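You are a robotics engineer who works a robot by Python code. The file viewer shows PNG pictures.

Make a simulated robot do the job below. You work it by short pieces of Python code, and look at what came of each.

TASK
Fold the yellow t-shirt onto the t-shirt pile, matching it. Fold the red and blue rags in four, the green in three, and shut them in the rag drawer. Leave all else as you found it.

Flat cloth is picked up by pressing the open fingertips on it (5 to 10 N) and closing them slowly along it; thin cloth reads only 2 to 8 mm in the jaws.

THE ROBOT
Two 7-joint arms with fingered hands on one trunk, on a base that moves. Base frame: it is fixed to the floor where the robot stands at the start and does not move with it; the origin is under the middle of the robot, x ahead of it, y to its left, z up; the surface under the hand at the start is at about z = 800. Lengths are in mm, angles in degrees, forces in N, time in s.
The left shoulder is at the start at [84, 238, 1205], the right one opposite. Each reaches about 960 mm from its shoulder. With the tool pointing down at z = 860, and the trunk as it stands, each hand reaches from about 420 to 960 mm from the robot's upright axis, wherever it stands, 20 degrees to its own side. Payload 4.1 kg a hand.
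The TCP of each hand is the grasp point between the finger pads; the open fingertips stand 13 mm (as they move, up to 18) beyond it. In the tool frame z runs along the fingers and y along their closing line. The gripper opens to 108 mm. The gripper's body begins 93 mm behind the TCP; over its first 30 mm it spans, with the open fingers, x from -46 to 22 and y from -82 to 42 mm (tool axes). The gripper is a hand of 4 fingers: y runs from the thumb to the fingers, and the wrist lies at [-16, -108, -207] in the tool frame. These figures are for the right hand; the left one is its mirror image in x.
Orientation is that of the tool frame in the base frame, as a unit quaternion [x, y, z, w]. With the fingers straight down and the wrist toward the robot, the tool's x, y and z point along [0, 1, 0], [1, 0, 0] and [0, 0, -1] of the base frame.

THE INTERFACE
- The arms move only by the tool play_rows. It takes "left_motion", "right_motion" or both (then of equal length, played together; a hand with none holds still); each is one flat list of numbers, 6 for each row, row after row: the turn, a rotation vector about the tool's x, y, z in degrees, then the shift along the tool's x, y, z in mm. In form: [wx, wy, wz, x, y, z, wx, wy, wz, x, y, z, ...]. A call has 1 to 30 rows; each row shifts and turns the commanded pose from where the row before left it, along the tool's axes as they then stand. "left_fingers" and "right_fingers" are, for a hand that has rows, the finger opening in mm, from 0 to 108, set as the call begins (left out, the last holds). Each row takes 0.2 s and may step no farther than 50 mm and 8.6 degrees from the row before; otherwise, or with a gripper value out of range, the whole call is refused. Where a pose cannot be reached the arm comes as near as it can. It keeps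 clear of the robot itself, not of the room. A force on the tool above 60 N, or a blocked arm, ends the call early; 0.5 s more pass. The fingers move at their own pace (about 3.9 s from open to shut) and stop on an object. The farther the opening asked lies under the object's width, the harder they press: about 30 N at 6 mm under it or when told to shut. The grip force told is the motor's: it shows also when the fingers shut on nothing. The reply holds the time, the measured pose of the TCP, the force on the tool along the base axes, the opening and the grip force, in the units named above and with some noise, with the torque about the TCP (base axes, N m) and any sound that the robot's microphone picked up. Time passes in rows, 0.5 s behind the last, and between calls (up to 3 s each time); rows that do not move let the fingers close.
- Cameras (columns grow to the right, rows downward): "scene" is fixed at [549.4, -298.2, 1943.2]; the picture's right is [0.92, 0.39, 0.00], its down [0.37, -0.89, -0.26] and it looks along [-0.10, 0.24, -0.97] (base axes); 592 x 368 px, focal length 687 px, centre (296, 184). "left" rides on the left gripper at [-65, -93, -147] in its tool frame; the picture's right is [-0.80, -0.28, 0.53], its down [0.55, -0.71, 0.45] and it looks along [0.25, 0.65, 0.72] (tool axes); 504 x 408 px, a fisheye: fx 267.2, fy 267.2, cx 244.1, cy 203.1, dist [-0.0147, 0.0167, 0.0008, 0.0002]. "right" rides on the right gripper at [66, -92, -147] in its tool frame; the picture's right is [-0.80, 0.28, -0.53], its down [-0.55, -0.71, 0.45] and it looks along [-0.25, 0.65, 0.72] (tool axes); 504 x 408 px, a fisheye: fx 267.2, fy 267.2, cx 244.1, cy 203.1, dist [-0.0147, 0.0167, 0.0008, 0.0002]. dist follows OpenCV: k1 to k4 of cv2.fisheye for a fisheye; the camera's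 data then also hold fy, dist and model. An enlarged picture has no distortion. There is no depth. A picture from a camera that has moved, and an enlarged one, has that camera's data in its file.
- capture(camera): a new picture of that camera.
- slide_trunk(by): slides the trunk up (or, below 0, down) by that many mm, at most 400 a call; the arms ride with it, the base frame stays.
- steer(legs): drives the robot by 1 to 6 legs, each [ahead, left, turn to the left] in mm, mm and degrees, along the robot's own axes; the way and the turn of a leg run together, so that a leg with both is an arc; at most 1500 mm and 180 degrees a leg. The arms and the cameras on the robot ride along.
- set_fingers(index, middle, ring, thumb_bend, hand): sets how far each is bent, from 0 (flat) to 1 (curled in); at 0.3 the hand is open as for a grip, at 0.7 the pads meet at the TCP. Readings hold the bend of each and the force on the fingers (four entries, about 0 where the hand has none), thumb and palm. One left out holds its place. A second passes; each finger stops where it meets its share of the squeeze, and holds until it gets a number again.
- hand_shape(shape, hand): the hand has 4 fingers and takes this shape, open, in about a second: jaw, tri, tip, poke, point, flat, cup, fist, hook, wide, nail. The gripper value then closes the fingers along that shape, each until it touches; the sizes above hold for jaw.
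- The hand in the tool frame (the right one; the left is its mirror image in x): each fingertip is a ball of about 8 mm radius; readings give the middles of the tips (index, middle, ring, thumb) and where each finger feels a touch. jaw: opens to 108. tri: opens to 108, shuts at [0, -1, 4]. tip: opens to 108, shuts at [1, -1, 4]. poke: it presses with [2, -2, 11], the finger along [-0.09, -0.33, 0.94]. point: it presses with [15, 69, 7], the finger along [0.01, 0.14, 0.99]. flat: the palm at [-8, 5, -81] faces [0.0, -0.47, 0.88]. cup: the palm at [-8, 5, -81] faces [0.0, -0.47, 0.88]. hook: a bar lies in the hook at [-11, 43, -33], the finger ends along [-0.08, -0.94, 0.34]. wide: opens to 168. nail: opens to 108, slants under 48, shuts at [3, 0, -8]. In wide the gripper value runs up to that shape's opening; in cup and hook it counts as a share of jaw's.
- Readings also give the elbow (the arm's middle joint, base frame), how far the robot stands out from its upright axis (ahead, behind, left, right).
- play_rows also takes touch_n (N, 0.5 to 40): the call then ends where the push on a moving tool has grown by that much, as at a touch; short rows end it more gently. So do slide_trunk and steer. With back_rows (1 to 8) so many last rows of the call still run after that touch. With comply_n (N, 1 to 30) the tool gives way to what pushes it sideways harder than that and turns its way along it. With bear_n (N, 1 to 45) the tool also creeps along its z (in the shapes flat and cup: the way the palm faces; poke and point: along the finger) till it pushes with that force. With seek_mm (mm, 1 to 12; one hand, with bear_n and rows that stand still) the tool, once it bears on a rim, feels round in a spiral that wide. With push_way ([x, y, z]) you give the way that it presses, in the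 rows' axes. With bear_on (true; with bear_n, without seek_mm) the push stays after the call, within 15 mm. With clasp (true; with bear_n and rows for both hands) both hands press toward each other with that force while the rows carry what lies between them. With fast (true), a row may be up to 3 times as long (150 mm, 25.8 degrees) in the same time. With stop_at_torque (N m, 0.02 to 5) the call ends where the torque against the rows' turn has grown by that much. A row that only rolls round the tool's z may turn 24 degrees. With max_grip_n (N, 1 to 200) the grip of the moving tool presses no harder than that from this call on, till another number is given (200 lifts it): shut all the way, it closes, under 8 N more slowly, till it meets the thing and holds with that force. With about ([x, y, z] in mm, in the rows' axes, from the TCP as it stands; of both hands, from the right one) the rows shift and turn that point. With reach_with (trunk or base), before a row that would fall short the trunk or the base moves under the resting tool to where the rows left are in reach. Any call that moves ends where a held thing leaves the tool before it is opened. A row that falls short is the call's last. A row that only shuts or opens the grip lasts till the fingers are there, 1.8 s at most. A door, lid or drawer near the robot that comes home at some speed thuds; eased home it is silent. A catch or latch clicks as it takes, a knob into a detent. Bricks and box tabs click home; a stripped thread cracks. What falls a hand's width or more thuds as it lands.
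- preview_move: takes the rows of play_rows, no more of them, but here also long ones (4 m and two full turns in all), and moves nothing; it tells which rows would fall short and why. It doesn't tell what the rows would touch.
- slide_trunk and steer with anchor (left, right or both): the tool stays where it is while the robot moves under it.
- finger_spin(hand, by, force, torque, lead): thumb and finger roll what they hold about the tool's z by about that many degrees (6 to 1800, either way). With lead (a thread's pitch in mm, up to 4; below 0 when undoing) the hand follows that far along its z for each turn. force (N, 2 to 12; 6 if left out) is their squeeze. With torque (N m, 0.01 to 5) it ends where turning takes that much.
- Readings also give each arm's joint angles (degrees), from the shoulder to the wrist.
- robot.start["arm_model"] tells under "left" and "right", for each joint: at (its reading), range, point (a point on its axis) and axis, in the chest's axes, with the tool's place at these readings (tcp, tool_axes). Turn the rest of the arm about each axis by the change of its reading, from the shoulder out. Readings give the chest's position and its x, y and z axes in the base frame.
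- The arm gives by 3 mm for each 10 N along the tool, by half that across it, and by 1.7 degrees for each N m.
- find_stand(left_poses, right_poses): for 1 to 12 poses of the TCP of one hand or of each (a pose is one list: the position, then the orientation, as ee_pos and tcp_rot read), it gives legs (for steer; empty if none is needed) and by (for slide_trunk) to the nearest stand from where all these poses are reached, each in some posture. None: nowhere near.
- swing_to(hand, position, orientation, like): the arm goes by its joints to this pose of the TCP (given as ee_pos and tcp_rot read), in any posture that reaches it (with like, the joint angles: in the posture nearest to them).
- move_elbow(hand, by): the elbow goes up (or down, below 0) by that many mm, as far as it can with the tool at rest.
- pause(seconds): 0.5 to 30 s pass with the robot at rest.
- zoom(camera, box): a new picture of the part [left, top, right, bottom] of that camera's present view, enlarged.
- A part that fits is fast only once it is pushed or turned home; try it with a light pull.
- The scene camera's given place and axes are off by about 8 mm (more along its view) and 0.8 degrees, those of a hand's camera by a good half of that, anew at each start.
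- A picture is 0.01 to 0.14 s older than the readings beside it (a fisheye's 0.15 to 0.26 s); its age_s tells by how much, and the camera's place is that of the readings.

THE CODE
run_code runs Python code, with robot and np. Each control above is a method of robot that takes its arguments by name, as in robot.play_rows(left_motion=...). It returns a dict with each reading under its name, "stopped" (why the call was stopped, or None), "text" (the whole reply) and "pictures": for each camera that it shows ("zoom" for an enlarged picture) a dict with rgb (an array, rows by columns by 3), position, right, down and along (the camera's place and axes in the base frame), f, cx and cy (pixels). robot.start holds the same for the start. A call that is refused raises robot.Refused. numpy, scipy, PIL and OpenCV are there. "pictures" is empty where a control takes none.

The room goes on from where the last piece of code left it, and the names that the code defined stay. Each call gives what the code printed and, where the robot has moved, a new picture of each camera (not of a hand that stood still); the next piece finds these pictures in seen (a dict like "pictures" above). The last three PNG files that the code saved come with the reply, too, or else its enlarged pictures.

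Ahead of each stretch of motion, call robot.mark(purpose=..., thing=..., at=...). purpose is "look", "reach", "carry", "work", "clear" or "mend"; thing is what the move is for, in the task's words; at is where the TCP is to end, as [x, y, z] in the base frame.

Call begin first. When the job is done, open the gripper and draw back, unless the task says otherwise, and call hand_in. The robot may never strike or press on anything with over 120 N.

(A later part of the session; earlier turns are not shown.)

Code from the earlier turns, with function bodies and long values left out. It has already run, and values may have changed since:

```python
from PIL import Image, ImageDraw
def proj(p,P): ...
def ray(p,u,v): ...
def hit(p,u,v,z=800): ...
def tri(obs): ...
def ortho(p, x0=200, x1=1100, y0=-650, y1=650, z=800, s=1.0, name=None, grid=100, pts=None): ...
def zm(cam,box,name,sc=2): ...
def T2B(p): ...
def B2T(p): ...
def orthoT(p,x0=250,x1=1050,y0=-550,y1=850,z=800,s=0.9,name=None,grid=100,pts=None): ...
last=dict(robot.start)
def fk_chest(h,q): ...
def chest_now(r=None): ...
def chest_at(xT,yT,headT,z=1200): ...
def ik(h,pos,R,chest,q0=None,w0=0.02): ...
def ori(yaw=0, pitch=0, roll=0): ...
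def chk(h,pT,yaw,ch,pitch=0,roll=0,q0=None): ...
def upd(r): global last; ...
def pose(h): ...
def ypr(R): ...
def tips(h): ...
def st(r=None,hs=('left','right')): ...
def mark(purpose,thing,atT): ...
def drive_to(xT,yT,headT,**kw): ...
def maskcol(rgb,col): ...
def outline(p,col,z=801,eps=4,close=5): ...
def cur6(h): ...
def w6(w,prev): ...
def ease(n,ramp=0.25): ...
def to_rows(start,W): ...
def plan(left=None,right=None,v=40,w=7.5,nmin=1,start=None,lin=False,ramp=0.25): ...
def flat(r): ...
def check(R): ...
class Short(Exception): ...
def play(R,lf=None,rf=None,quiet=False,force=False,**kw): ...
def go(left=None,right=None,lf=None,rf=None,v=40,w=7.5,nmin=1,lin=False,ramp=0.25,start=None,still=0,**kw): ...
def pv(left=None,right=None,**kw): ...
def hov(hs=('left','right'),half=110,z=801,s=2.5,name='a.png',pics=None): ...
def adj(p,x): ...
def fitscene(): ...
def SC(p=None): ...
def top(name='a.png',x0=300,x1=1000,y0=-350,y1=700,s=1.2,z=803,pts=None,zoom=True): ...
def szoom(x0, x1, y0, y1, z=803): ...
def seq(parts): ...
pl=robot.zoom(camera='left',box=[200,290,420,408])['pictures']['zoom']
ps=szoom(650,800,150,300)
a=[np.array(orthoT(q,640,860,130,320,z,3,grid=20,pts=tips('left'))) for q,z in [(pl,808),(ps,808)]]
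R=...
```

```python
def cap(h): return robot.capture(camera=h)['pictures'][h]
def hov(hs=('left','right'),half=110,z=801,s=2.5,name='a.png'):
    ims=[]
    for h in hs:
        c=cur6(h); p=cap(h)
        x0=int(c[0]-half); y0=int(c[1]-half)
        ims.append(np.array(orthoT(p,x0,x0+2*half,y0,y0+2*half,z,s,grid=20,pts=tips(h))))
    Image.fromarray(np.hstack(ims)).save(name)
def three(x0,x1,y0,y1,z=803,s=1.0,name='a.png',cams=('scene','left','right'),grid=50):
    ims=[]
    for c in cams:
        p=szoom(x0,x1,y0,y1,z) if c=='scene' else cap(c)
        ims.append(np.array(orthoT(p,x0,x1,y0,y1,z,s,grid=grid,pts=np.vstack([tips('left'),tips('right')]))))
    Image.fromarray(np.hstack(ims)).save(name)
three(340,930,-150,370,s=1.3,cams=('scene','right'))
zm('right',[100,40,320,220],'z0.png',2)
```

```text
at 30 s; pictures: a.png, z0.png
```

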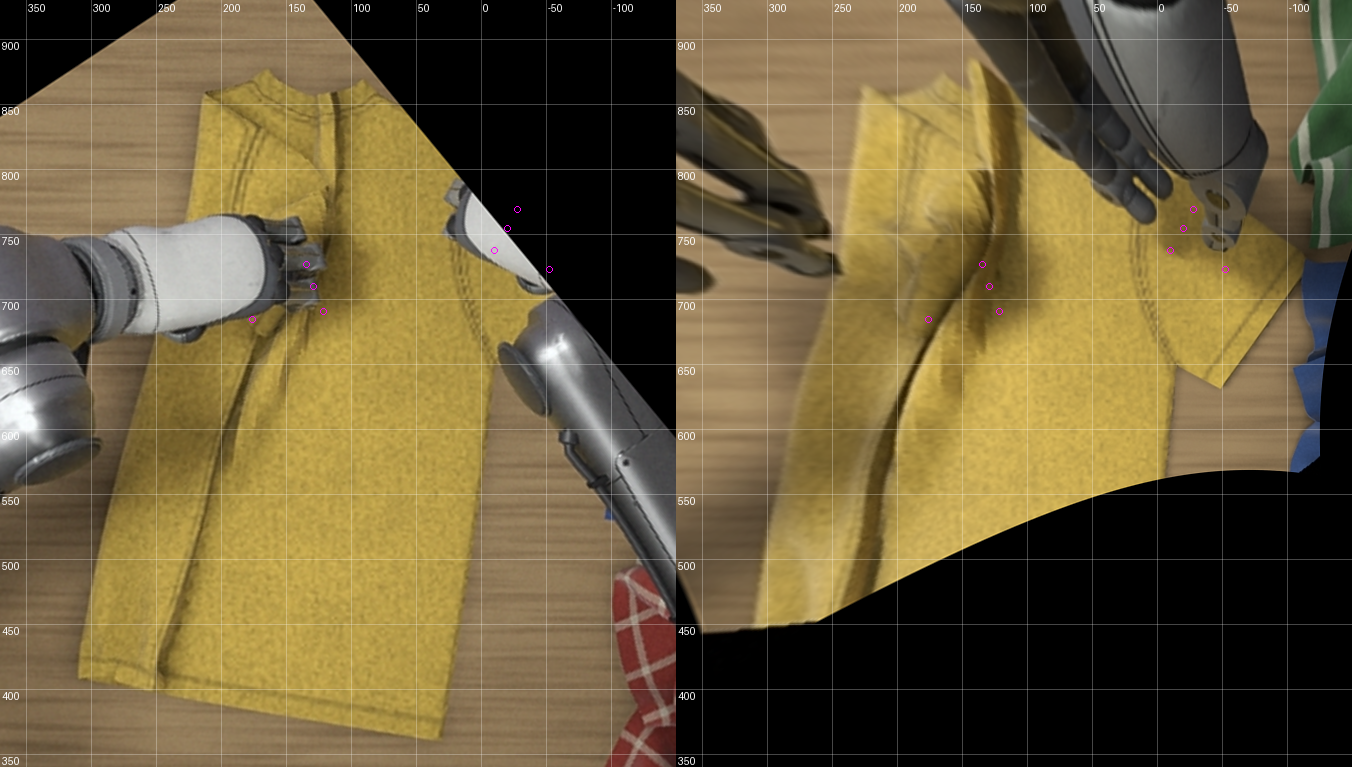

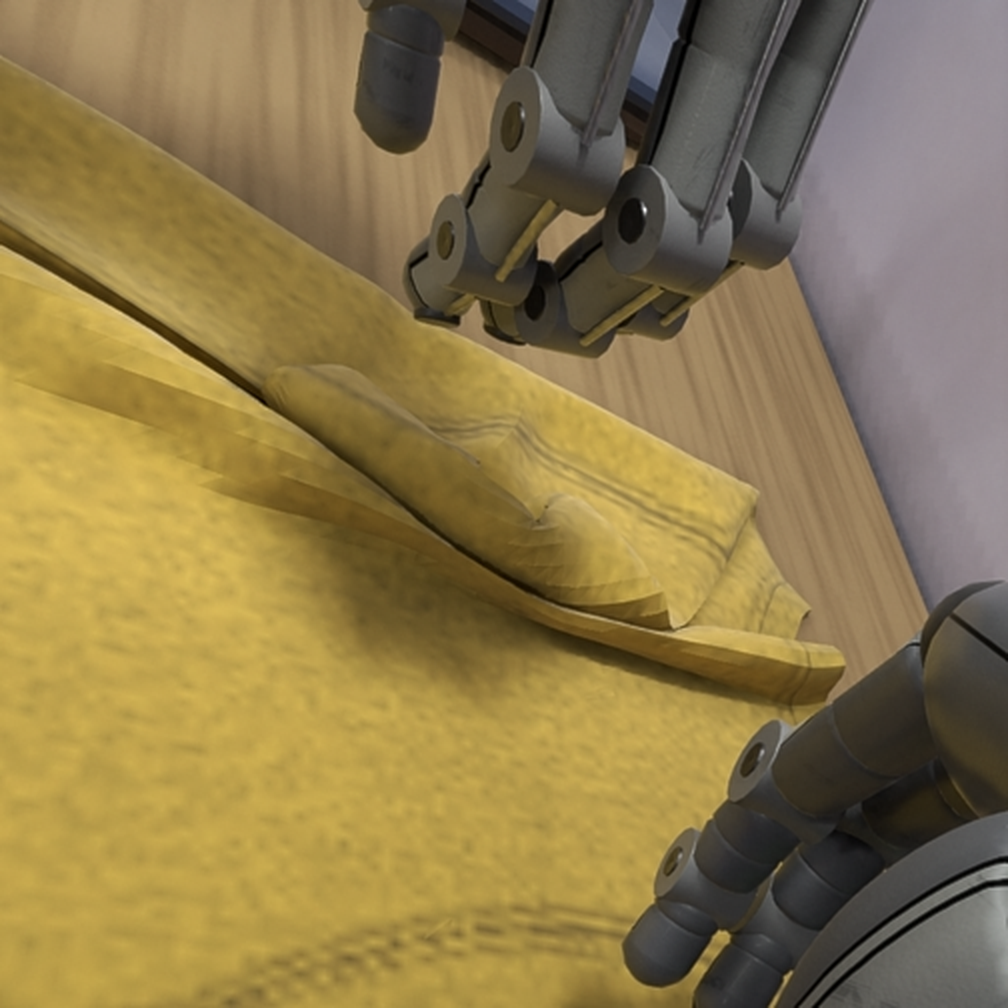

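```python
pl=robot.zoom(camera='left',box=[160,200,360,380])['pictures']['zoom']
pr=robot.zoom(camera='right',box=[120,50,320,200])['pictures']['zoom']
ps=szoom(650,880,90,260)
a=[np.array(orthoT(q,640,890,80,280,z,2.3,grid=20,pts=tips('left'))) for q,z in [(pl,808),(pr,808),(ps,808)]]
Image.fromarray(np.hstack(a)).save('a.png')
```

```text
at 30 s; pictures: a.png
```

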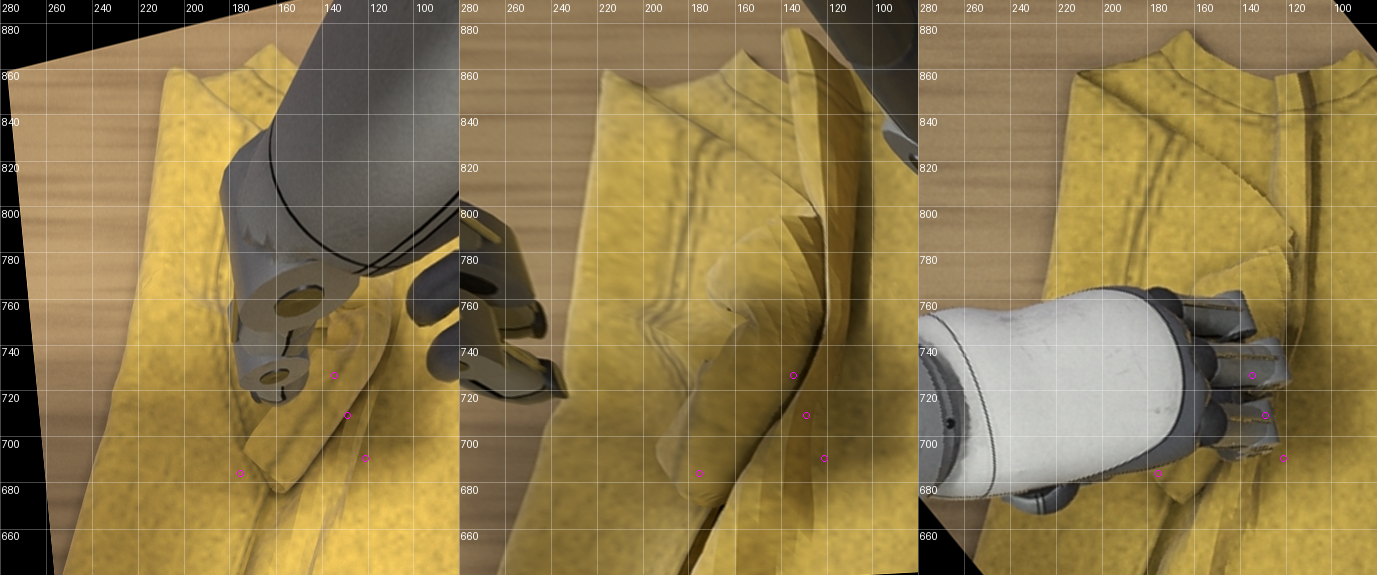

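```python
def cmd6(h):
    c=cur6(h); fz=last[h+'_wrist_force'][2]
    if fz>3.5: c[2]-=0.45*(fz-0.5)
    return c
_plan=plan
def plan(left=None,right=None,v=40,w=7.5,nmin=1,start=None,lin=False,ramp=0.25):
    start=start or {h:cmd6(h) for h in ('left','right')}
    return _plan(left,right,v,w,nmin,start,lin,ramp)
def seq(parts):
    start={h:cmd6(h) for h in ('left','right')}; out={}
    for pt in parts:
        pt=dict(pt); l=pt.pop('left',None); r_=pt.pop('right',None)
        R,W=plan(l,r_,start=start,**pt)
        for h in R: out.setdefault(h,[]).append(R[h]); start[h]=W[h][-1]
    return {h:np.vstack(x) for h,x in out.items()}
def press(hs,n=6,rows=4):
    r=upd(robot.play_rows(**{h+'_motion':[0]*6*rows for h in hs},bear_n=n)); st(r,hs); return r
mark('mend','yellow t-shirt',[783,283,816])
r=go([[765,185,850,-72,2,0],[778,194,817,-72,2,0]],lf=14,v=25)
press(['left'],5,3)
R,W=plan([[783,283,cmd6('left')[2],-63,2,0]],v=14)
r=play(R,bear_n=5)
three(340,930,-150,370,s=1.3,cams=('scene','right'))
```

```text
left T [778.2 195.4 818. ] ypr [-71.9   2.1   0.1] F [ 1.9 -0.8  0.5] gap 15.2 grip 0.1 ff [0.1, 0.0, 0.1, 0.0, 0.1, 0.1] elb [ 429.  420. 1075.] q [ 67.  12. -45.  41.  81. -60. -47.]
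t 32.5 robot T [-17. 200.] -0.1 chest z 1199.2
left T [777.9 195.  816.6] ypr [-71.9   2.1   0.2] F [2.8 0.2 5.3] gap 12.0 grip 0.1 ff [0.1, 0.0, 0.1, 0.0, 0.0, 0.1] elb [ 429.  418. 1076.] q [ 67.  12. -44.  40.  81. -60. -47.]
t 33.6 robot T [-17. 200.] -0.1 chest z 1199.3
left T [781.7 281.3 816.2] ypr [-63.1   2.2   0.1] F [ 0.2 -1.1  7.8] gap 12.8 grip 0.1 ff [0.0, 0.1, 0.0, 0.0, 0.1, 0.0] elb [ 413.  498. 1050.] q [ 60.  22. -43.  54.  76. -59. -37.]
t 35.8 robot T [-17. 200.] -0.1 chest z 1199.3
at 36 s; pictures: scene, left, a.png
```

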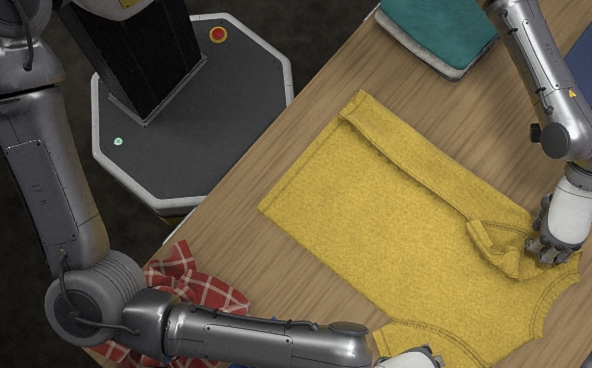

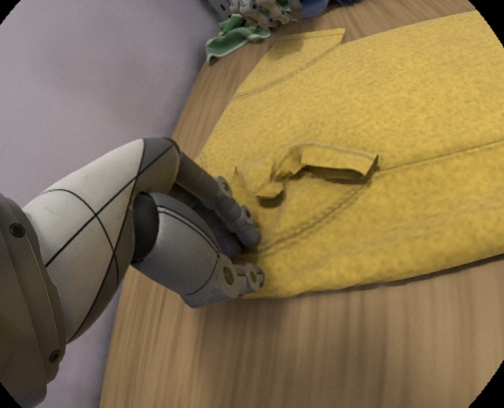

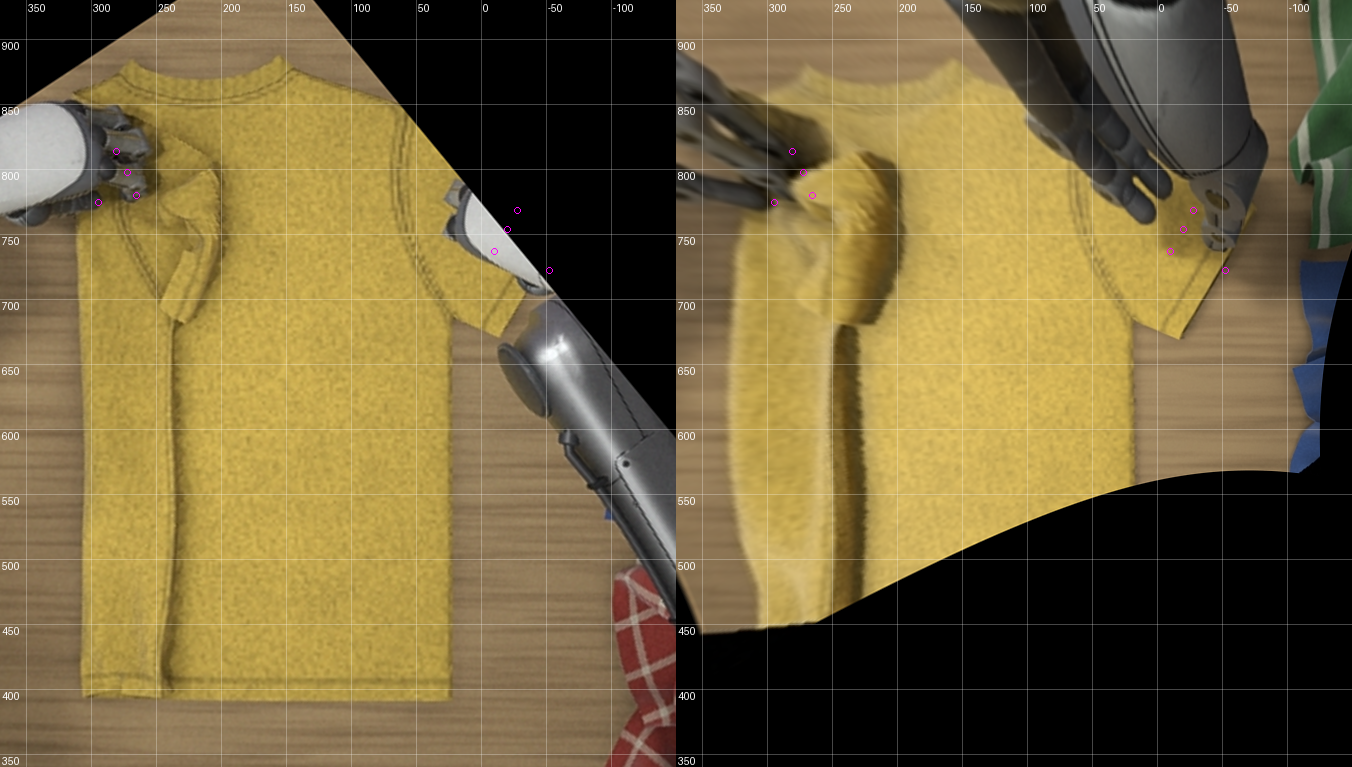

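```python
mark('mend','yellow t-shirt',[738,165,823])
R=seq([dict(left=[[775,281,828,-66,-2,0],[748,268,824,-70,-6,0],[744,235,823.5,-70,-6,0],[738,165,823,-70,-6,0],[715,150,860,-70,-3,0],[670,150,890,-70,0,0]],v=14,ramp=0.12)])
r=play(R,lf=12)
three(340,930,-150,370,s=1.3,cams=('scene','right'))
zm('right',[100,40,320,220],'z0.png',2)
```

```text
left T [672.5 151.1 889.8] ypr [-69.7  -0.6  -0.2] F [0.4 0.7 1.9] gap 12.8 grip 0.1 ff [0.0, 0.0, 0.0, 0.0, 0.0, 0.0] elb [ 407.  496. 1037.] q [ 58.  22. -48.  85.  65. -69.  -9.]
t 42.1 robot T [-17. 200.] -0.1 chest z 1198.4
at 42 s; pictures: scene, left, a.png, z0.png
```

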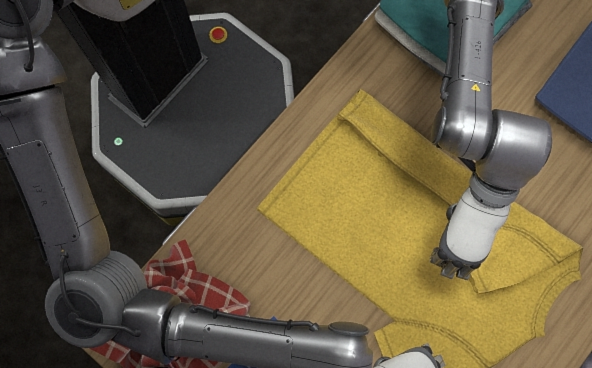

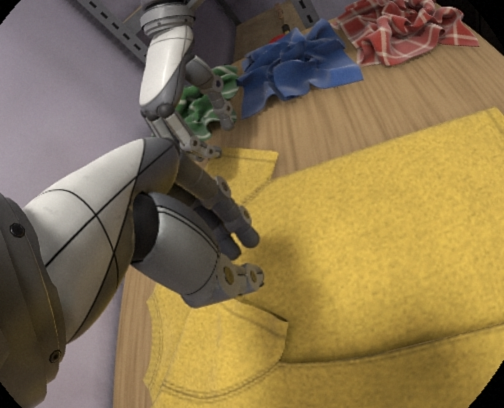

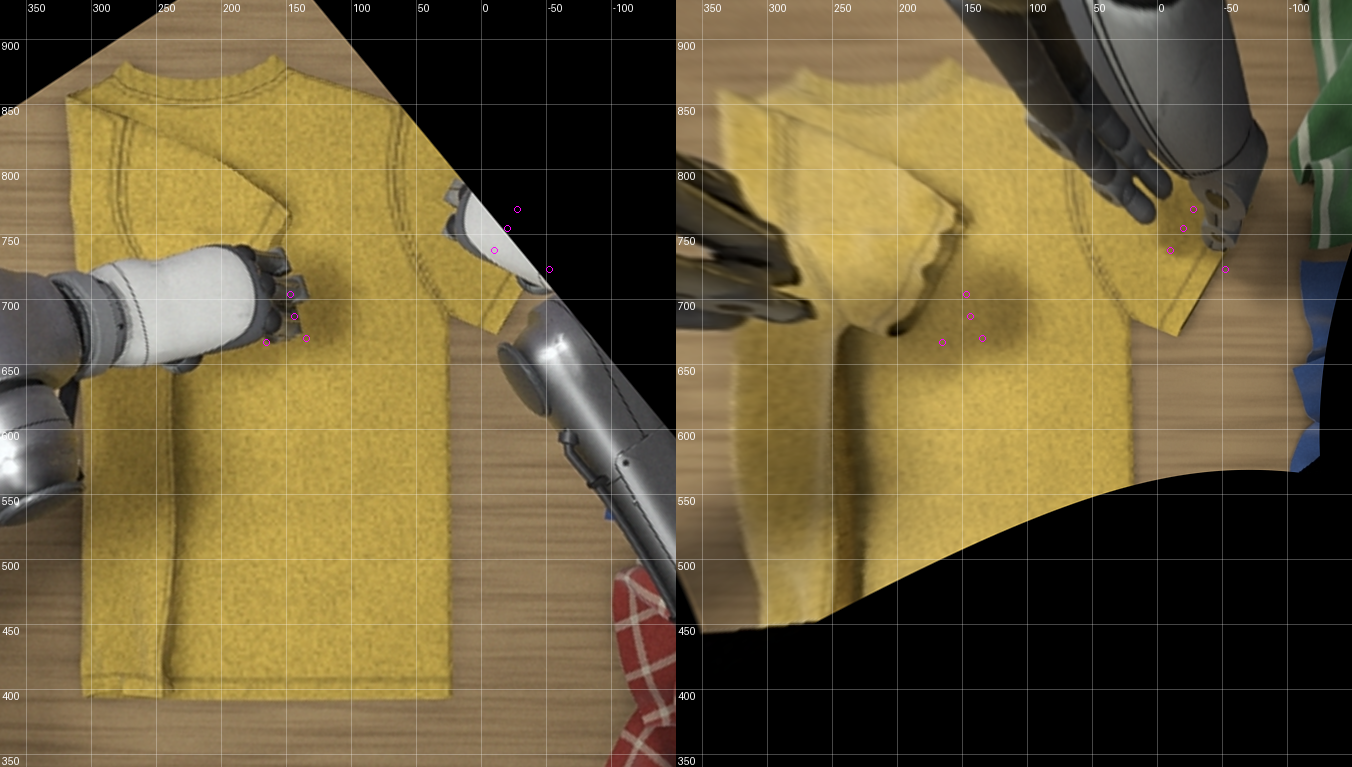

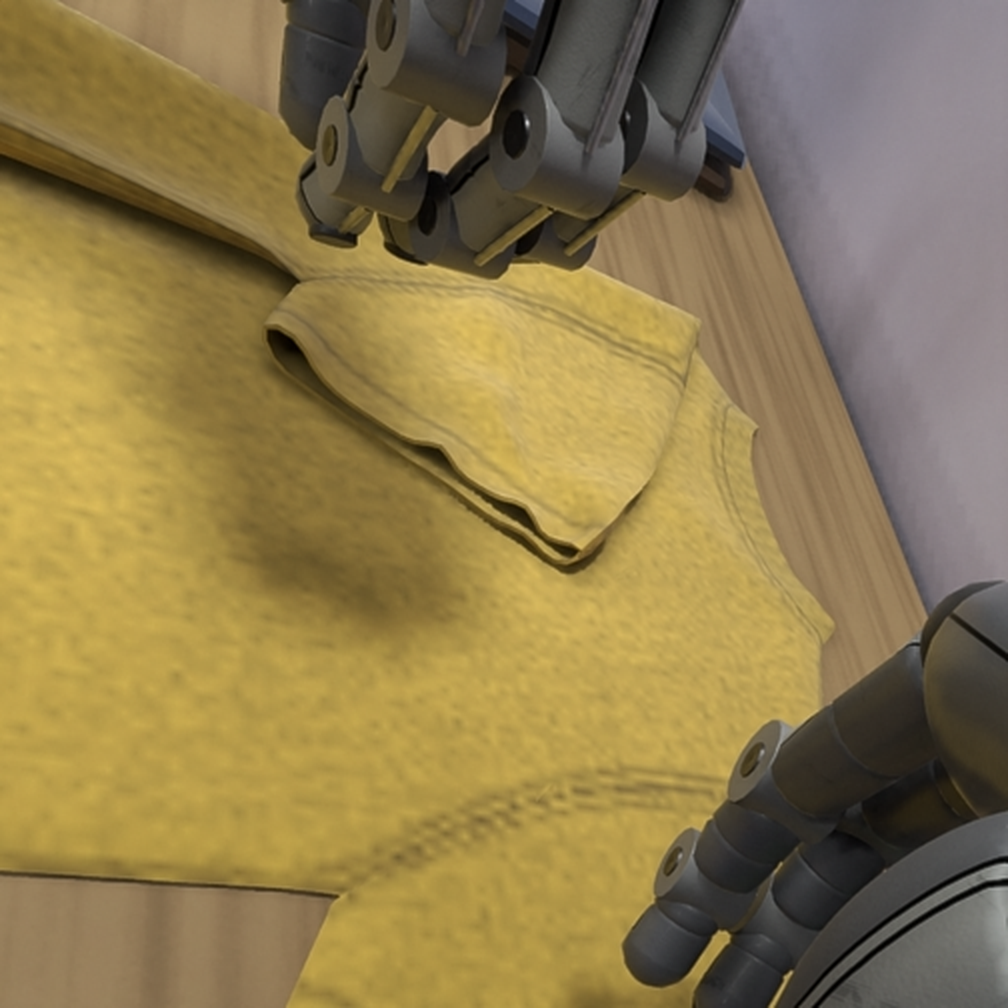

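```python
mark('reach','yellow t-shirt',[407,51,845])
r=go([[520,90,885,-82,1,0],[407,51,845,-90,1.5,0]],[[740,-26,848,60,1.5,0],[744,-24,845,60,1.5,0]],lf=30)
hov()
```

```text
left T [405.7  50.6 846. ] ypr [-89.8   1.8  -0.2] F [ 2.   0.4 -0.6] gap 30.4 grip 0.0 ff [0.0, 0.0, 0.0, 0.0, 0.0, 0.1] elb [345. 484. 946.] q [ 45.  17. -63. 119.  50. -73.   3.]
right T [743.7 -24.1 845.3] ypr [59.4  1.8  0.2] F [ 1.5  0.3 -1.2] gap 27.6 grip 0.1 ff [0.0, 0.0, 0.0, 0.0, 0.1, 0.1] elb [ 363. -217. 1034.] q [ 50.  38. -34.  74.  76. -66. -32.]
t 44.6 robot T [-17. 200.] -0.1 chest z 1198.4
at 45 s; pictures: scene, right, left, a.png
```

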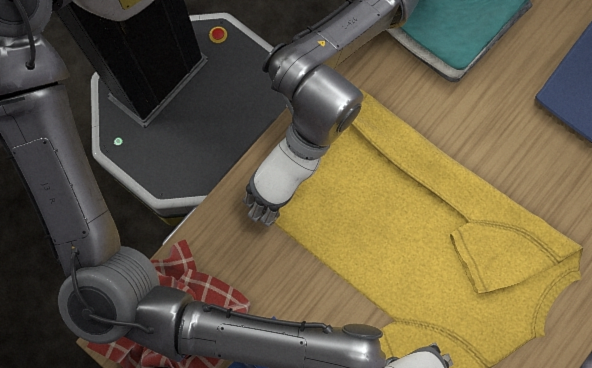

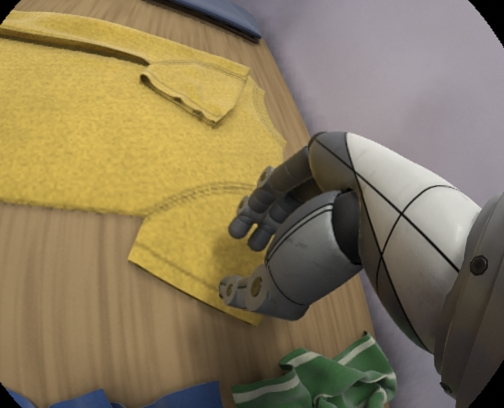

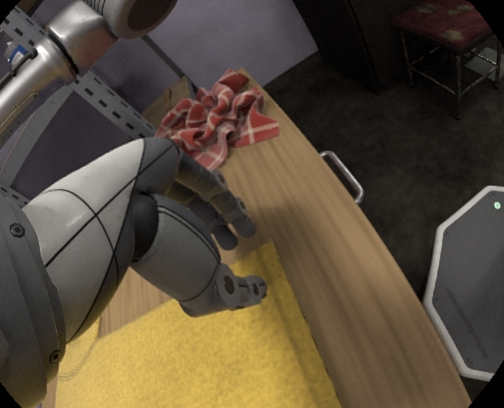

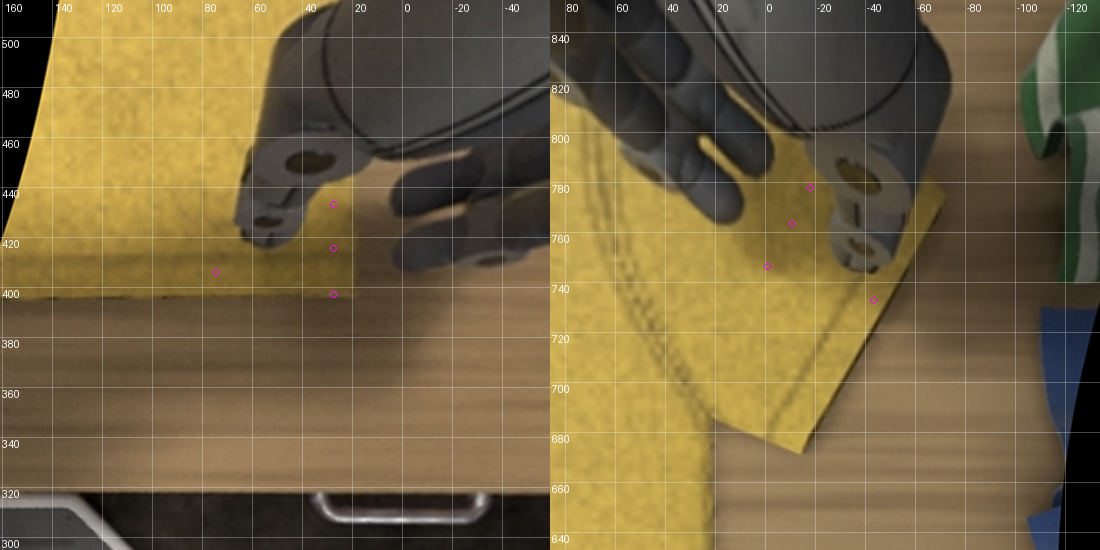

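```python
def pinch(comp,n=7,prs=3,**kw):
    # comp: {hand: shift along tool y while closing}
    hs=list(comp)
    upd(robot.play_rows(**{h+'_motion':[0]*6*prs for h in hs},bear_n=n))
    g=max(last[h+'_finger_gap'] for h in hs); k=max(2,int(round(g/28/0.2)))
    a={h+'_motion':[0,0,0,0,comp[h]/k,0]*k+[0]*6*2 for h in hs}
    a.update({h+'_fingers':0 for h in hs})
    r=upd(robot.play_rows(**a,bear_n=n,**kw)); st(r,hs)
    for h in hs: print(h,'tips',tips(h).round(0).tolist())
    return r
mark('reach','yellow t-shirt',[409,49,814])
r=go([[410,49,814.5]],[[743,-25,814.5]],v=15,quiet=True)
mark('work','yellow t-shirt',[409,60,814])
r=pinch({'left':-12,'right':12})
zm('left',[170,170,330,330],'z0.png',1.2);zm('right',[170,170,330,330],'z1.png',1.2)
three(340,930,-150,370,s=1.3,cams=('scene',))
```

```text
left T [410.9  61.3 815.2] ypr [-90.    1.8   0.2] F [ 3.2 -0.4  6.5] gap 0.0 grip 29.9 ff [0.1, 0.0, 0.0, 0.0, 0.1, 0.0] elb [334. 496. 936.] q [ 42.  18. -64. 116.  49. -69.  -0.]
right T [749.5 -14.7 814.6] ypr [59.9  1.7 -0.1] F [2.5 0.4 7.8] gap 0.0 grip 29.6 ff [0.0, 0.1, 0.1, 0.1, 0.0, 0.0] elb [ 368. -198. 1025.] q [ 50.  35. -35.  68.  76. -64. -36.]
t 48.9 robot T [-17. 200.] -0.1 chest z 1198.4
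left tips [[401.0, 57.0, 811.0], [421.0, 57.0, 809.0], [439.0, 60.0, 816.0], [410.0, 69.0, 811.0]]
right tips [[743.0, -9.0, 811.0], [758.0, -18.0, 810.0], [774.0, -27.0, 814.0], [744.0, -23.0, 810.0]]
at 49 s; pictures: scene, right, left, z0.png, z1.png, a.png
```

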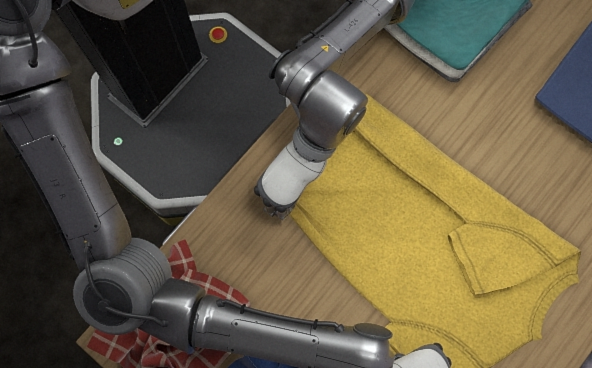

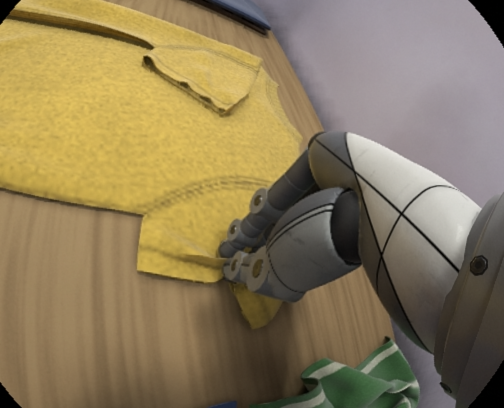

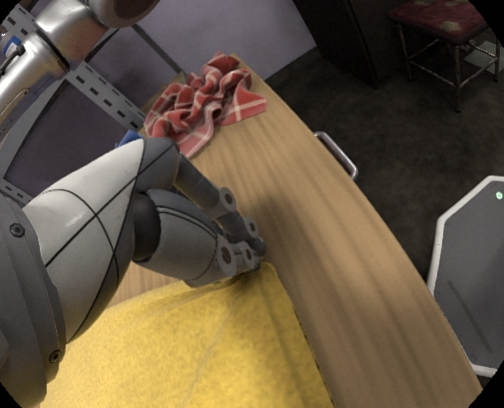

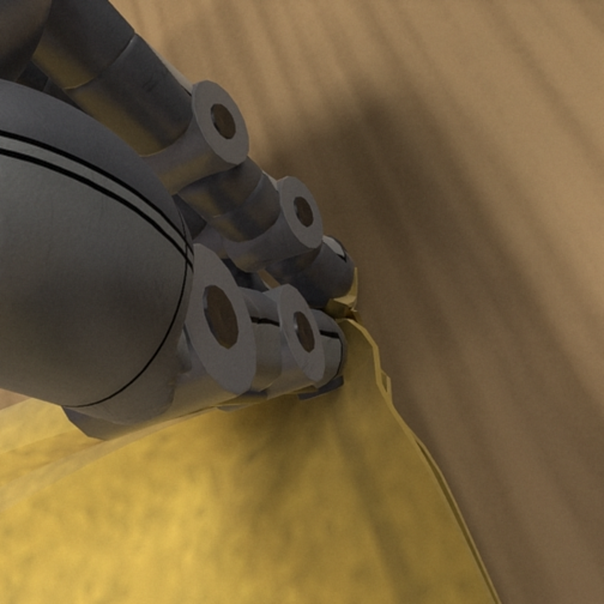

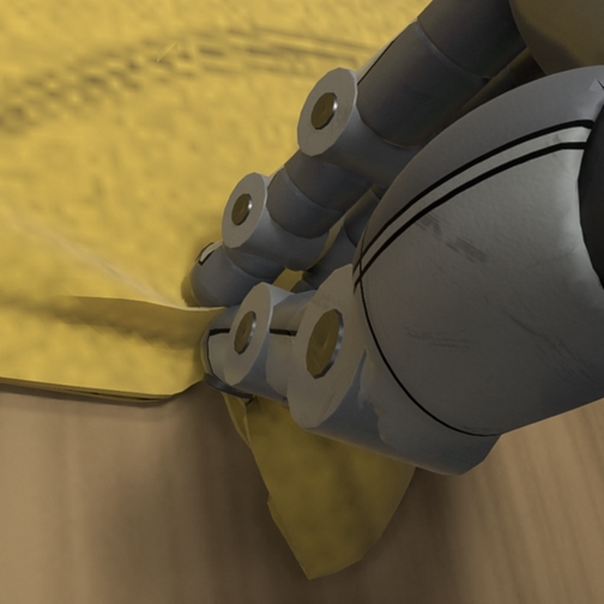

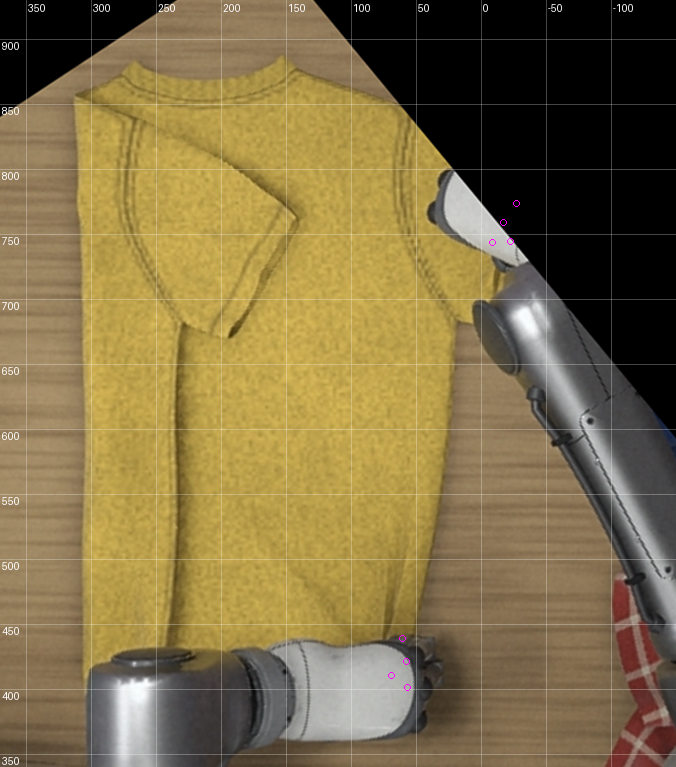

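```python
Rr=[[749,10,872,66,1,0],[748,105,928,76,0,0],[746,186,885,85,0,0],[745,224,830,88,0,0]]
L=[[411,70,833,-90,2,0],[410,101,853,-90,5,0],[409,128,845,-90,7,0],[409,144,827,-90,5,0]]
mark('work','yellow t-shirt',Rr[-1][:3])
r=go(L,Rr,v=24,w=5)
three(340,930,-150,370,s=1.3,cams=('scene','right'))
```

```text
left T [409.2 144.1 826.6] ypr [-89.8   5.2  -0.2] F [2.5 1.7 0.2] gap 0.0 grip 3.3 ff [0.0, 0.0, 0.0, 0.1, 0.0, 0.0] elb [305. 583. 943.] q [ 37.  31. -59. 126.  54. -66.  -5.]
right T [746.1 224.1 830.1] ypr [87.8 -0.2 -0.2] F [ 2.6 -0.1  1.4] gap 0.0 grip 29.8 ff [0.1, 0.1, 0.0, 0.0, 0.0, 0.0] elb [ 4.320e+02 -1.000e+00  1.084e+03] q [ 69.   9. -41.  39.  81. -71. -59.]
t 54.7 robot T [-17. 200.] -0.1 chest z 1198.4
at 55 s; pictures: scene, right, left, a.png
```

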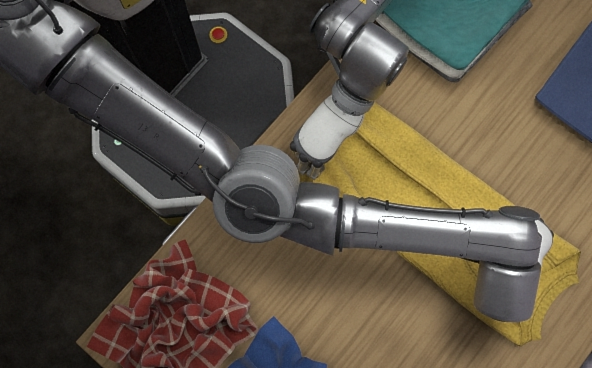

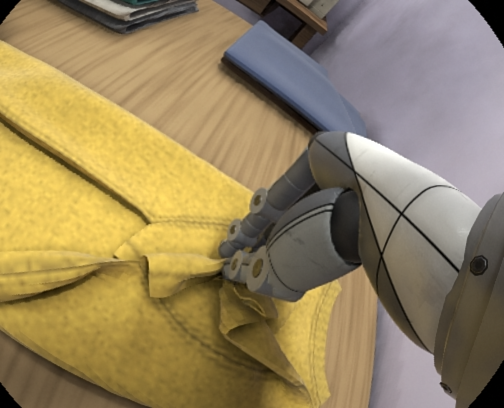

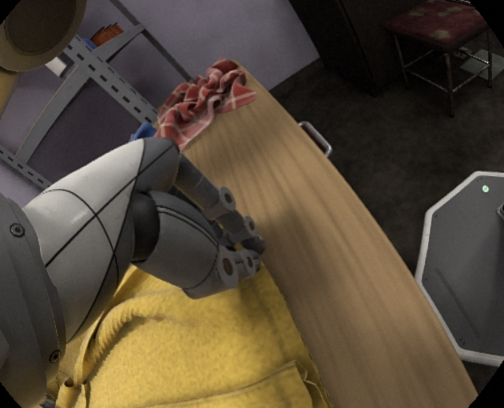

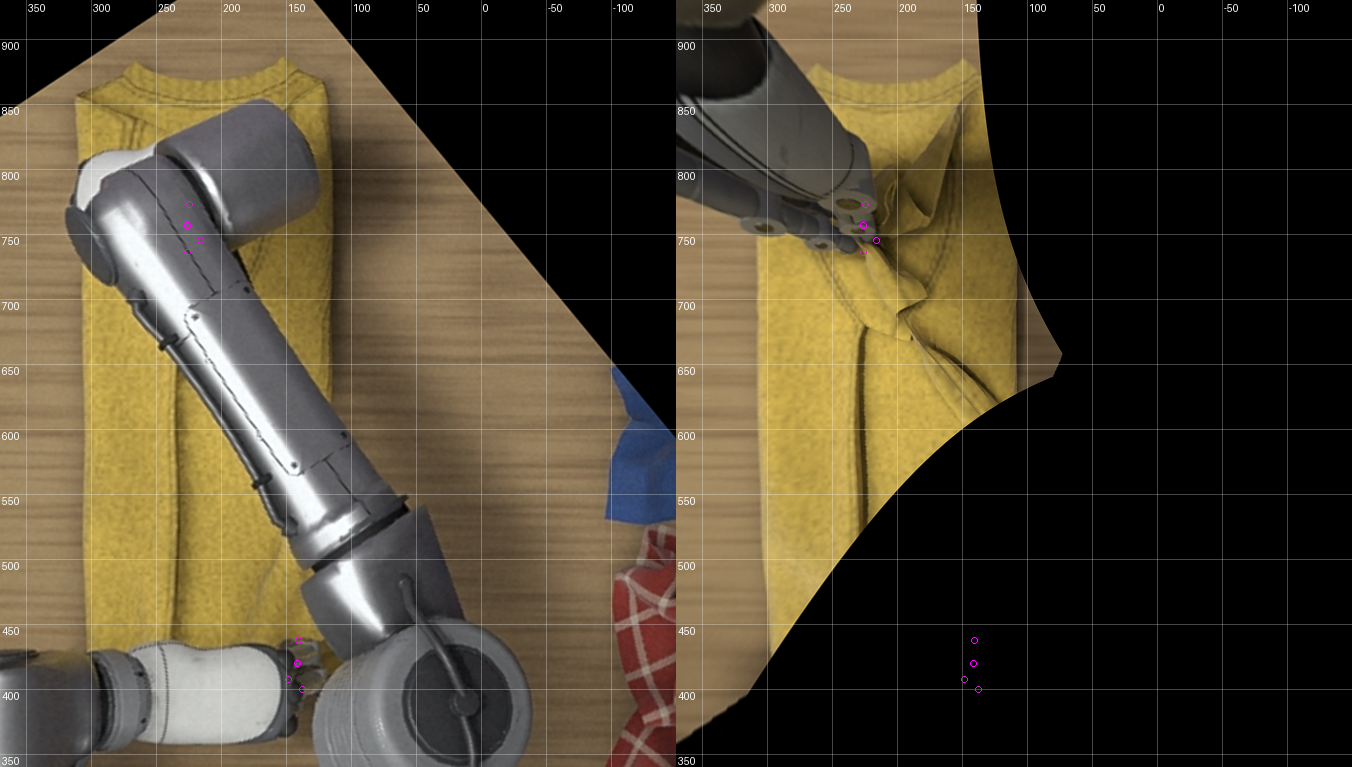

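```python
pz=zm('left',[40,200,340,408],'z0.png',2)
zm('right',[0,180,340,408],'z1.png',2)
orthoT(pz,340,800,-20,340,803,1.8,name='a.png',grid=50,pts=tips('left'))
```

```text
at 55 s; pictures: z0.png, z1.png, a.png
```

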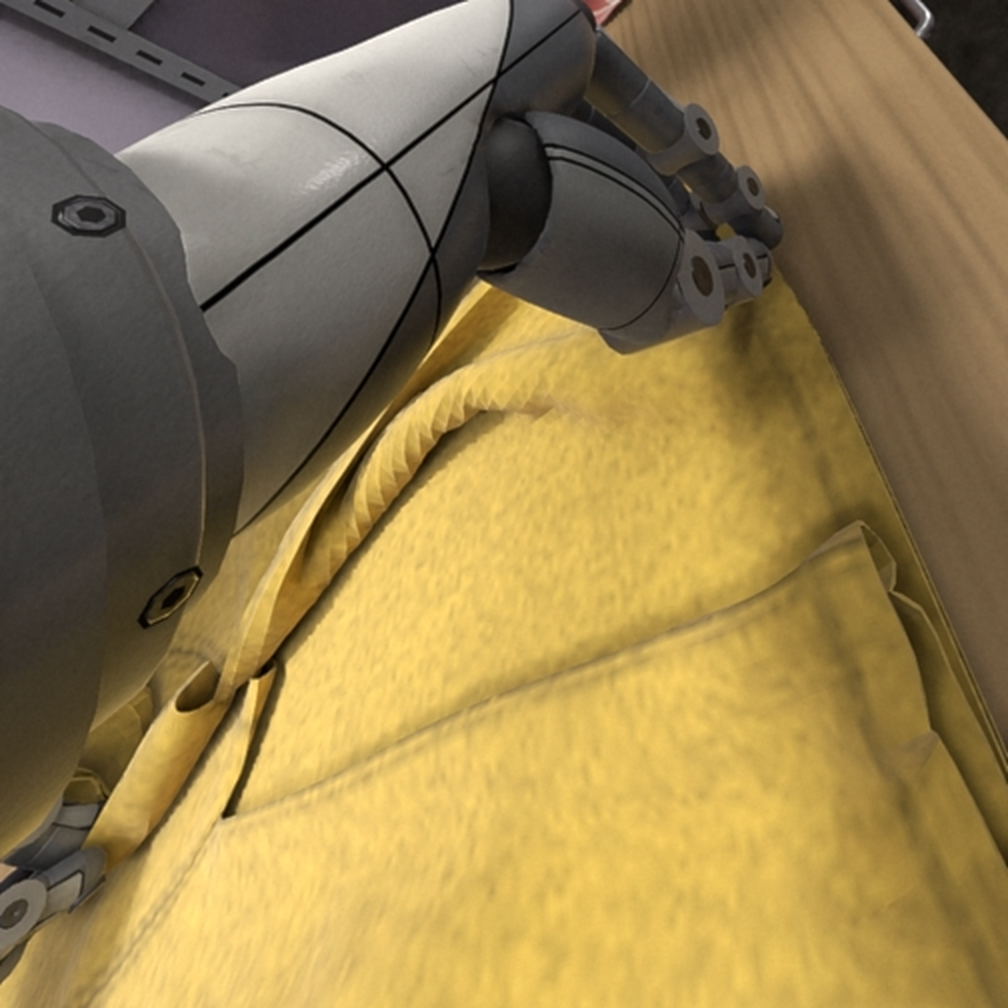

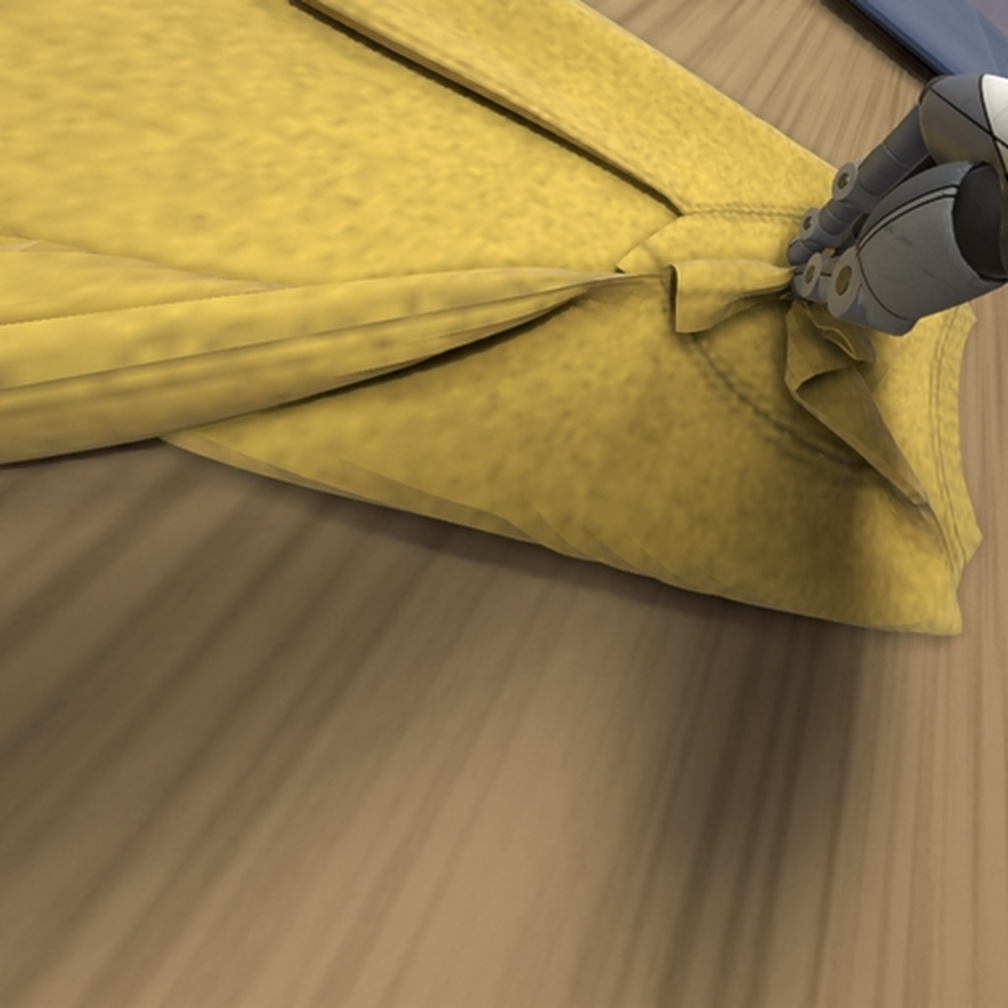

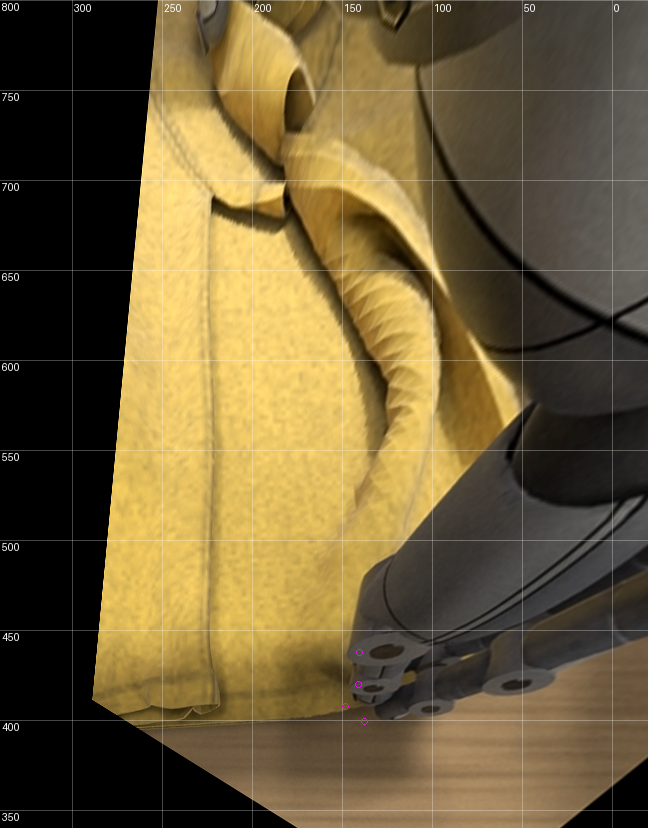

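```python
mark('mend','yellow t-shirt',[420,70,865])
r=go([[412,120,855,-90,3,0],[418,70,865,-90,1.5,0]],lf=42,v=25,still=1)
hov(['left'],half=140,s=2.5)
zm('left',[40,200,340,408],'z0.png',2)
```

```text
left T [417.1  69.5 865.1] ypr [-90.3   1.5  -0. ] F [1.4 1.3 0.2] gap 41.6 grip 0.0 ff [0.0, 0.1, 0.1, 0.0, 0.0, 0.0] elb [358. 500. 965.] q [ 47.  20. -61. 121.  54. -73.   3.]
t 56.5 robot T [-17. 200.] -0.1 chest z 1198.4
at 57 s; pictures: scene, left, a.png, z0.png
```

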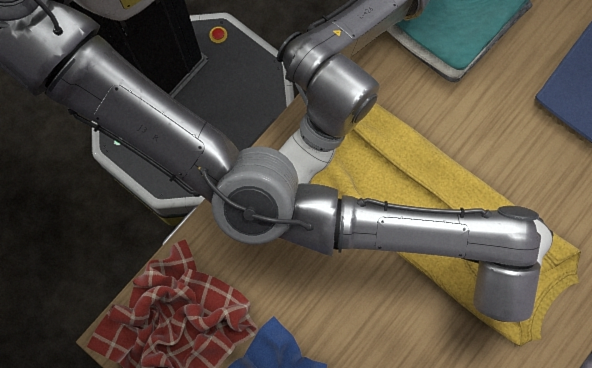

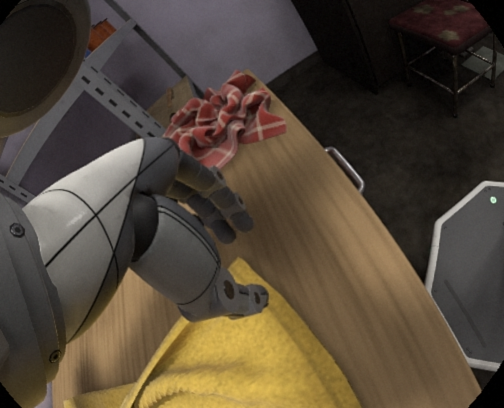

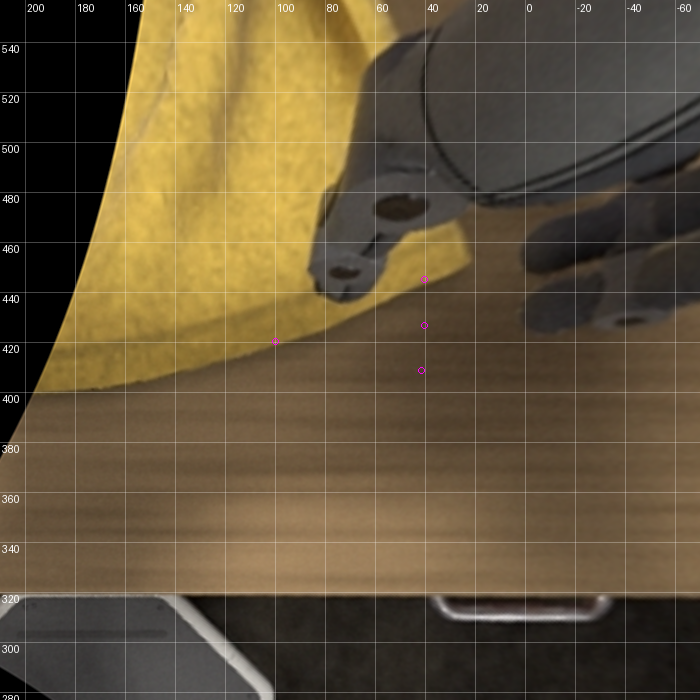

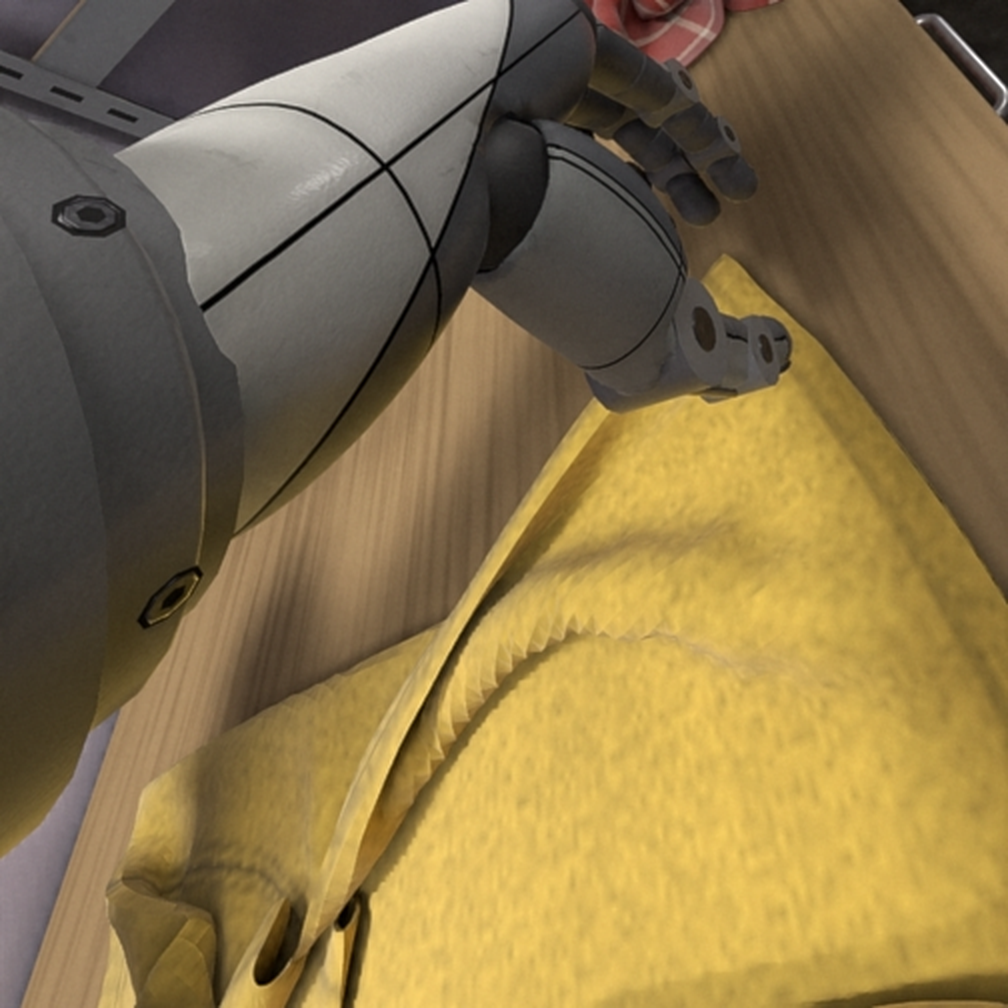

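```python
mark('mend','yellow t-shirt',[458,61,814])
r=go([[450,63,845,-72,1.5,0],[459,61,814.5,-69,1.5,0]],lf=38,v=18,quiet=True)
r=pinch({'left':-14},n=8)
zm('left',[170,170,330,330],'z0.png',1.4)
```

```text
left T [454.4  73.1 815.2] ypr [-68.9   1.5   0.2] F [1.6 1.6 8.9] gap 0.0 grip 30.1 ff [0.1, 0.0, 0.0, 0.0, 0.1, 0.1] elb [317. 493. 921.] q [ 39.  17. -62. 115.  34. -72.  17.]
t 62.3 robot T [-17. 200.] -0.1 chest z 1199.5
left tips [[448.0, 67.0, 810.0], [467.0, 75.0, 810.0], [480.0, 83.0, 815.0], [450.0, 83.0, 810.0]]
at 62 s; pictures: scene, left, z0.png
```

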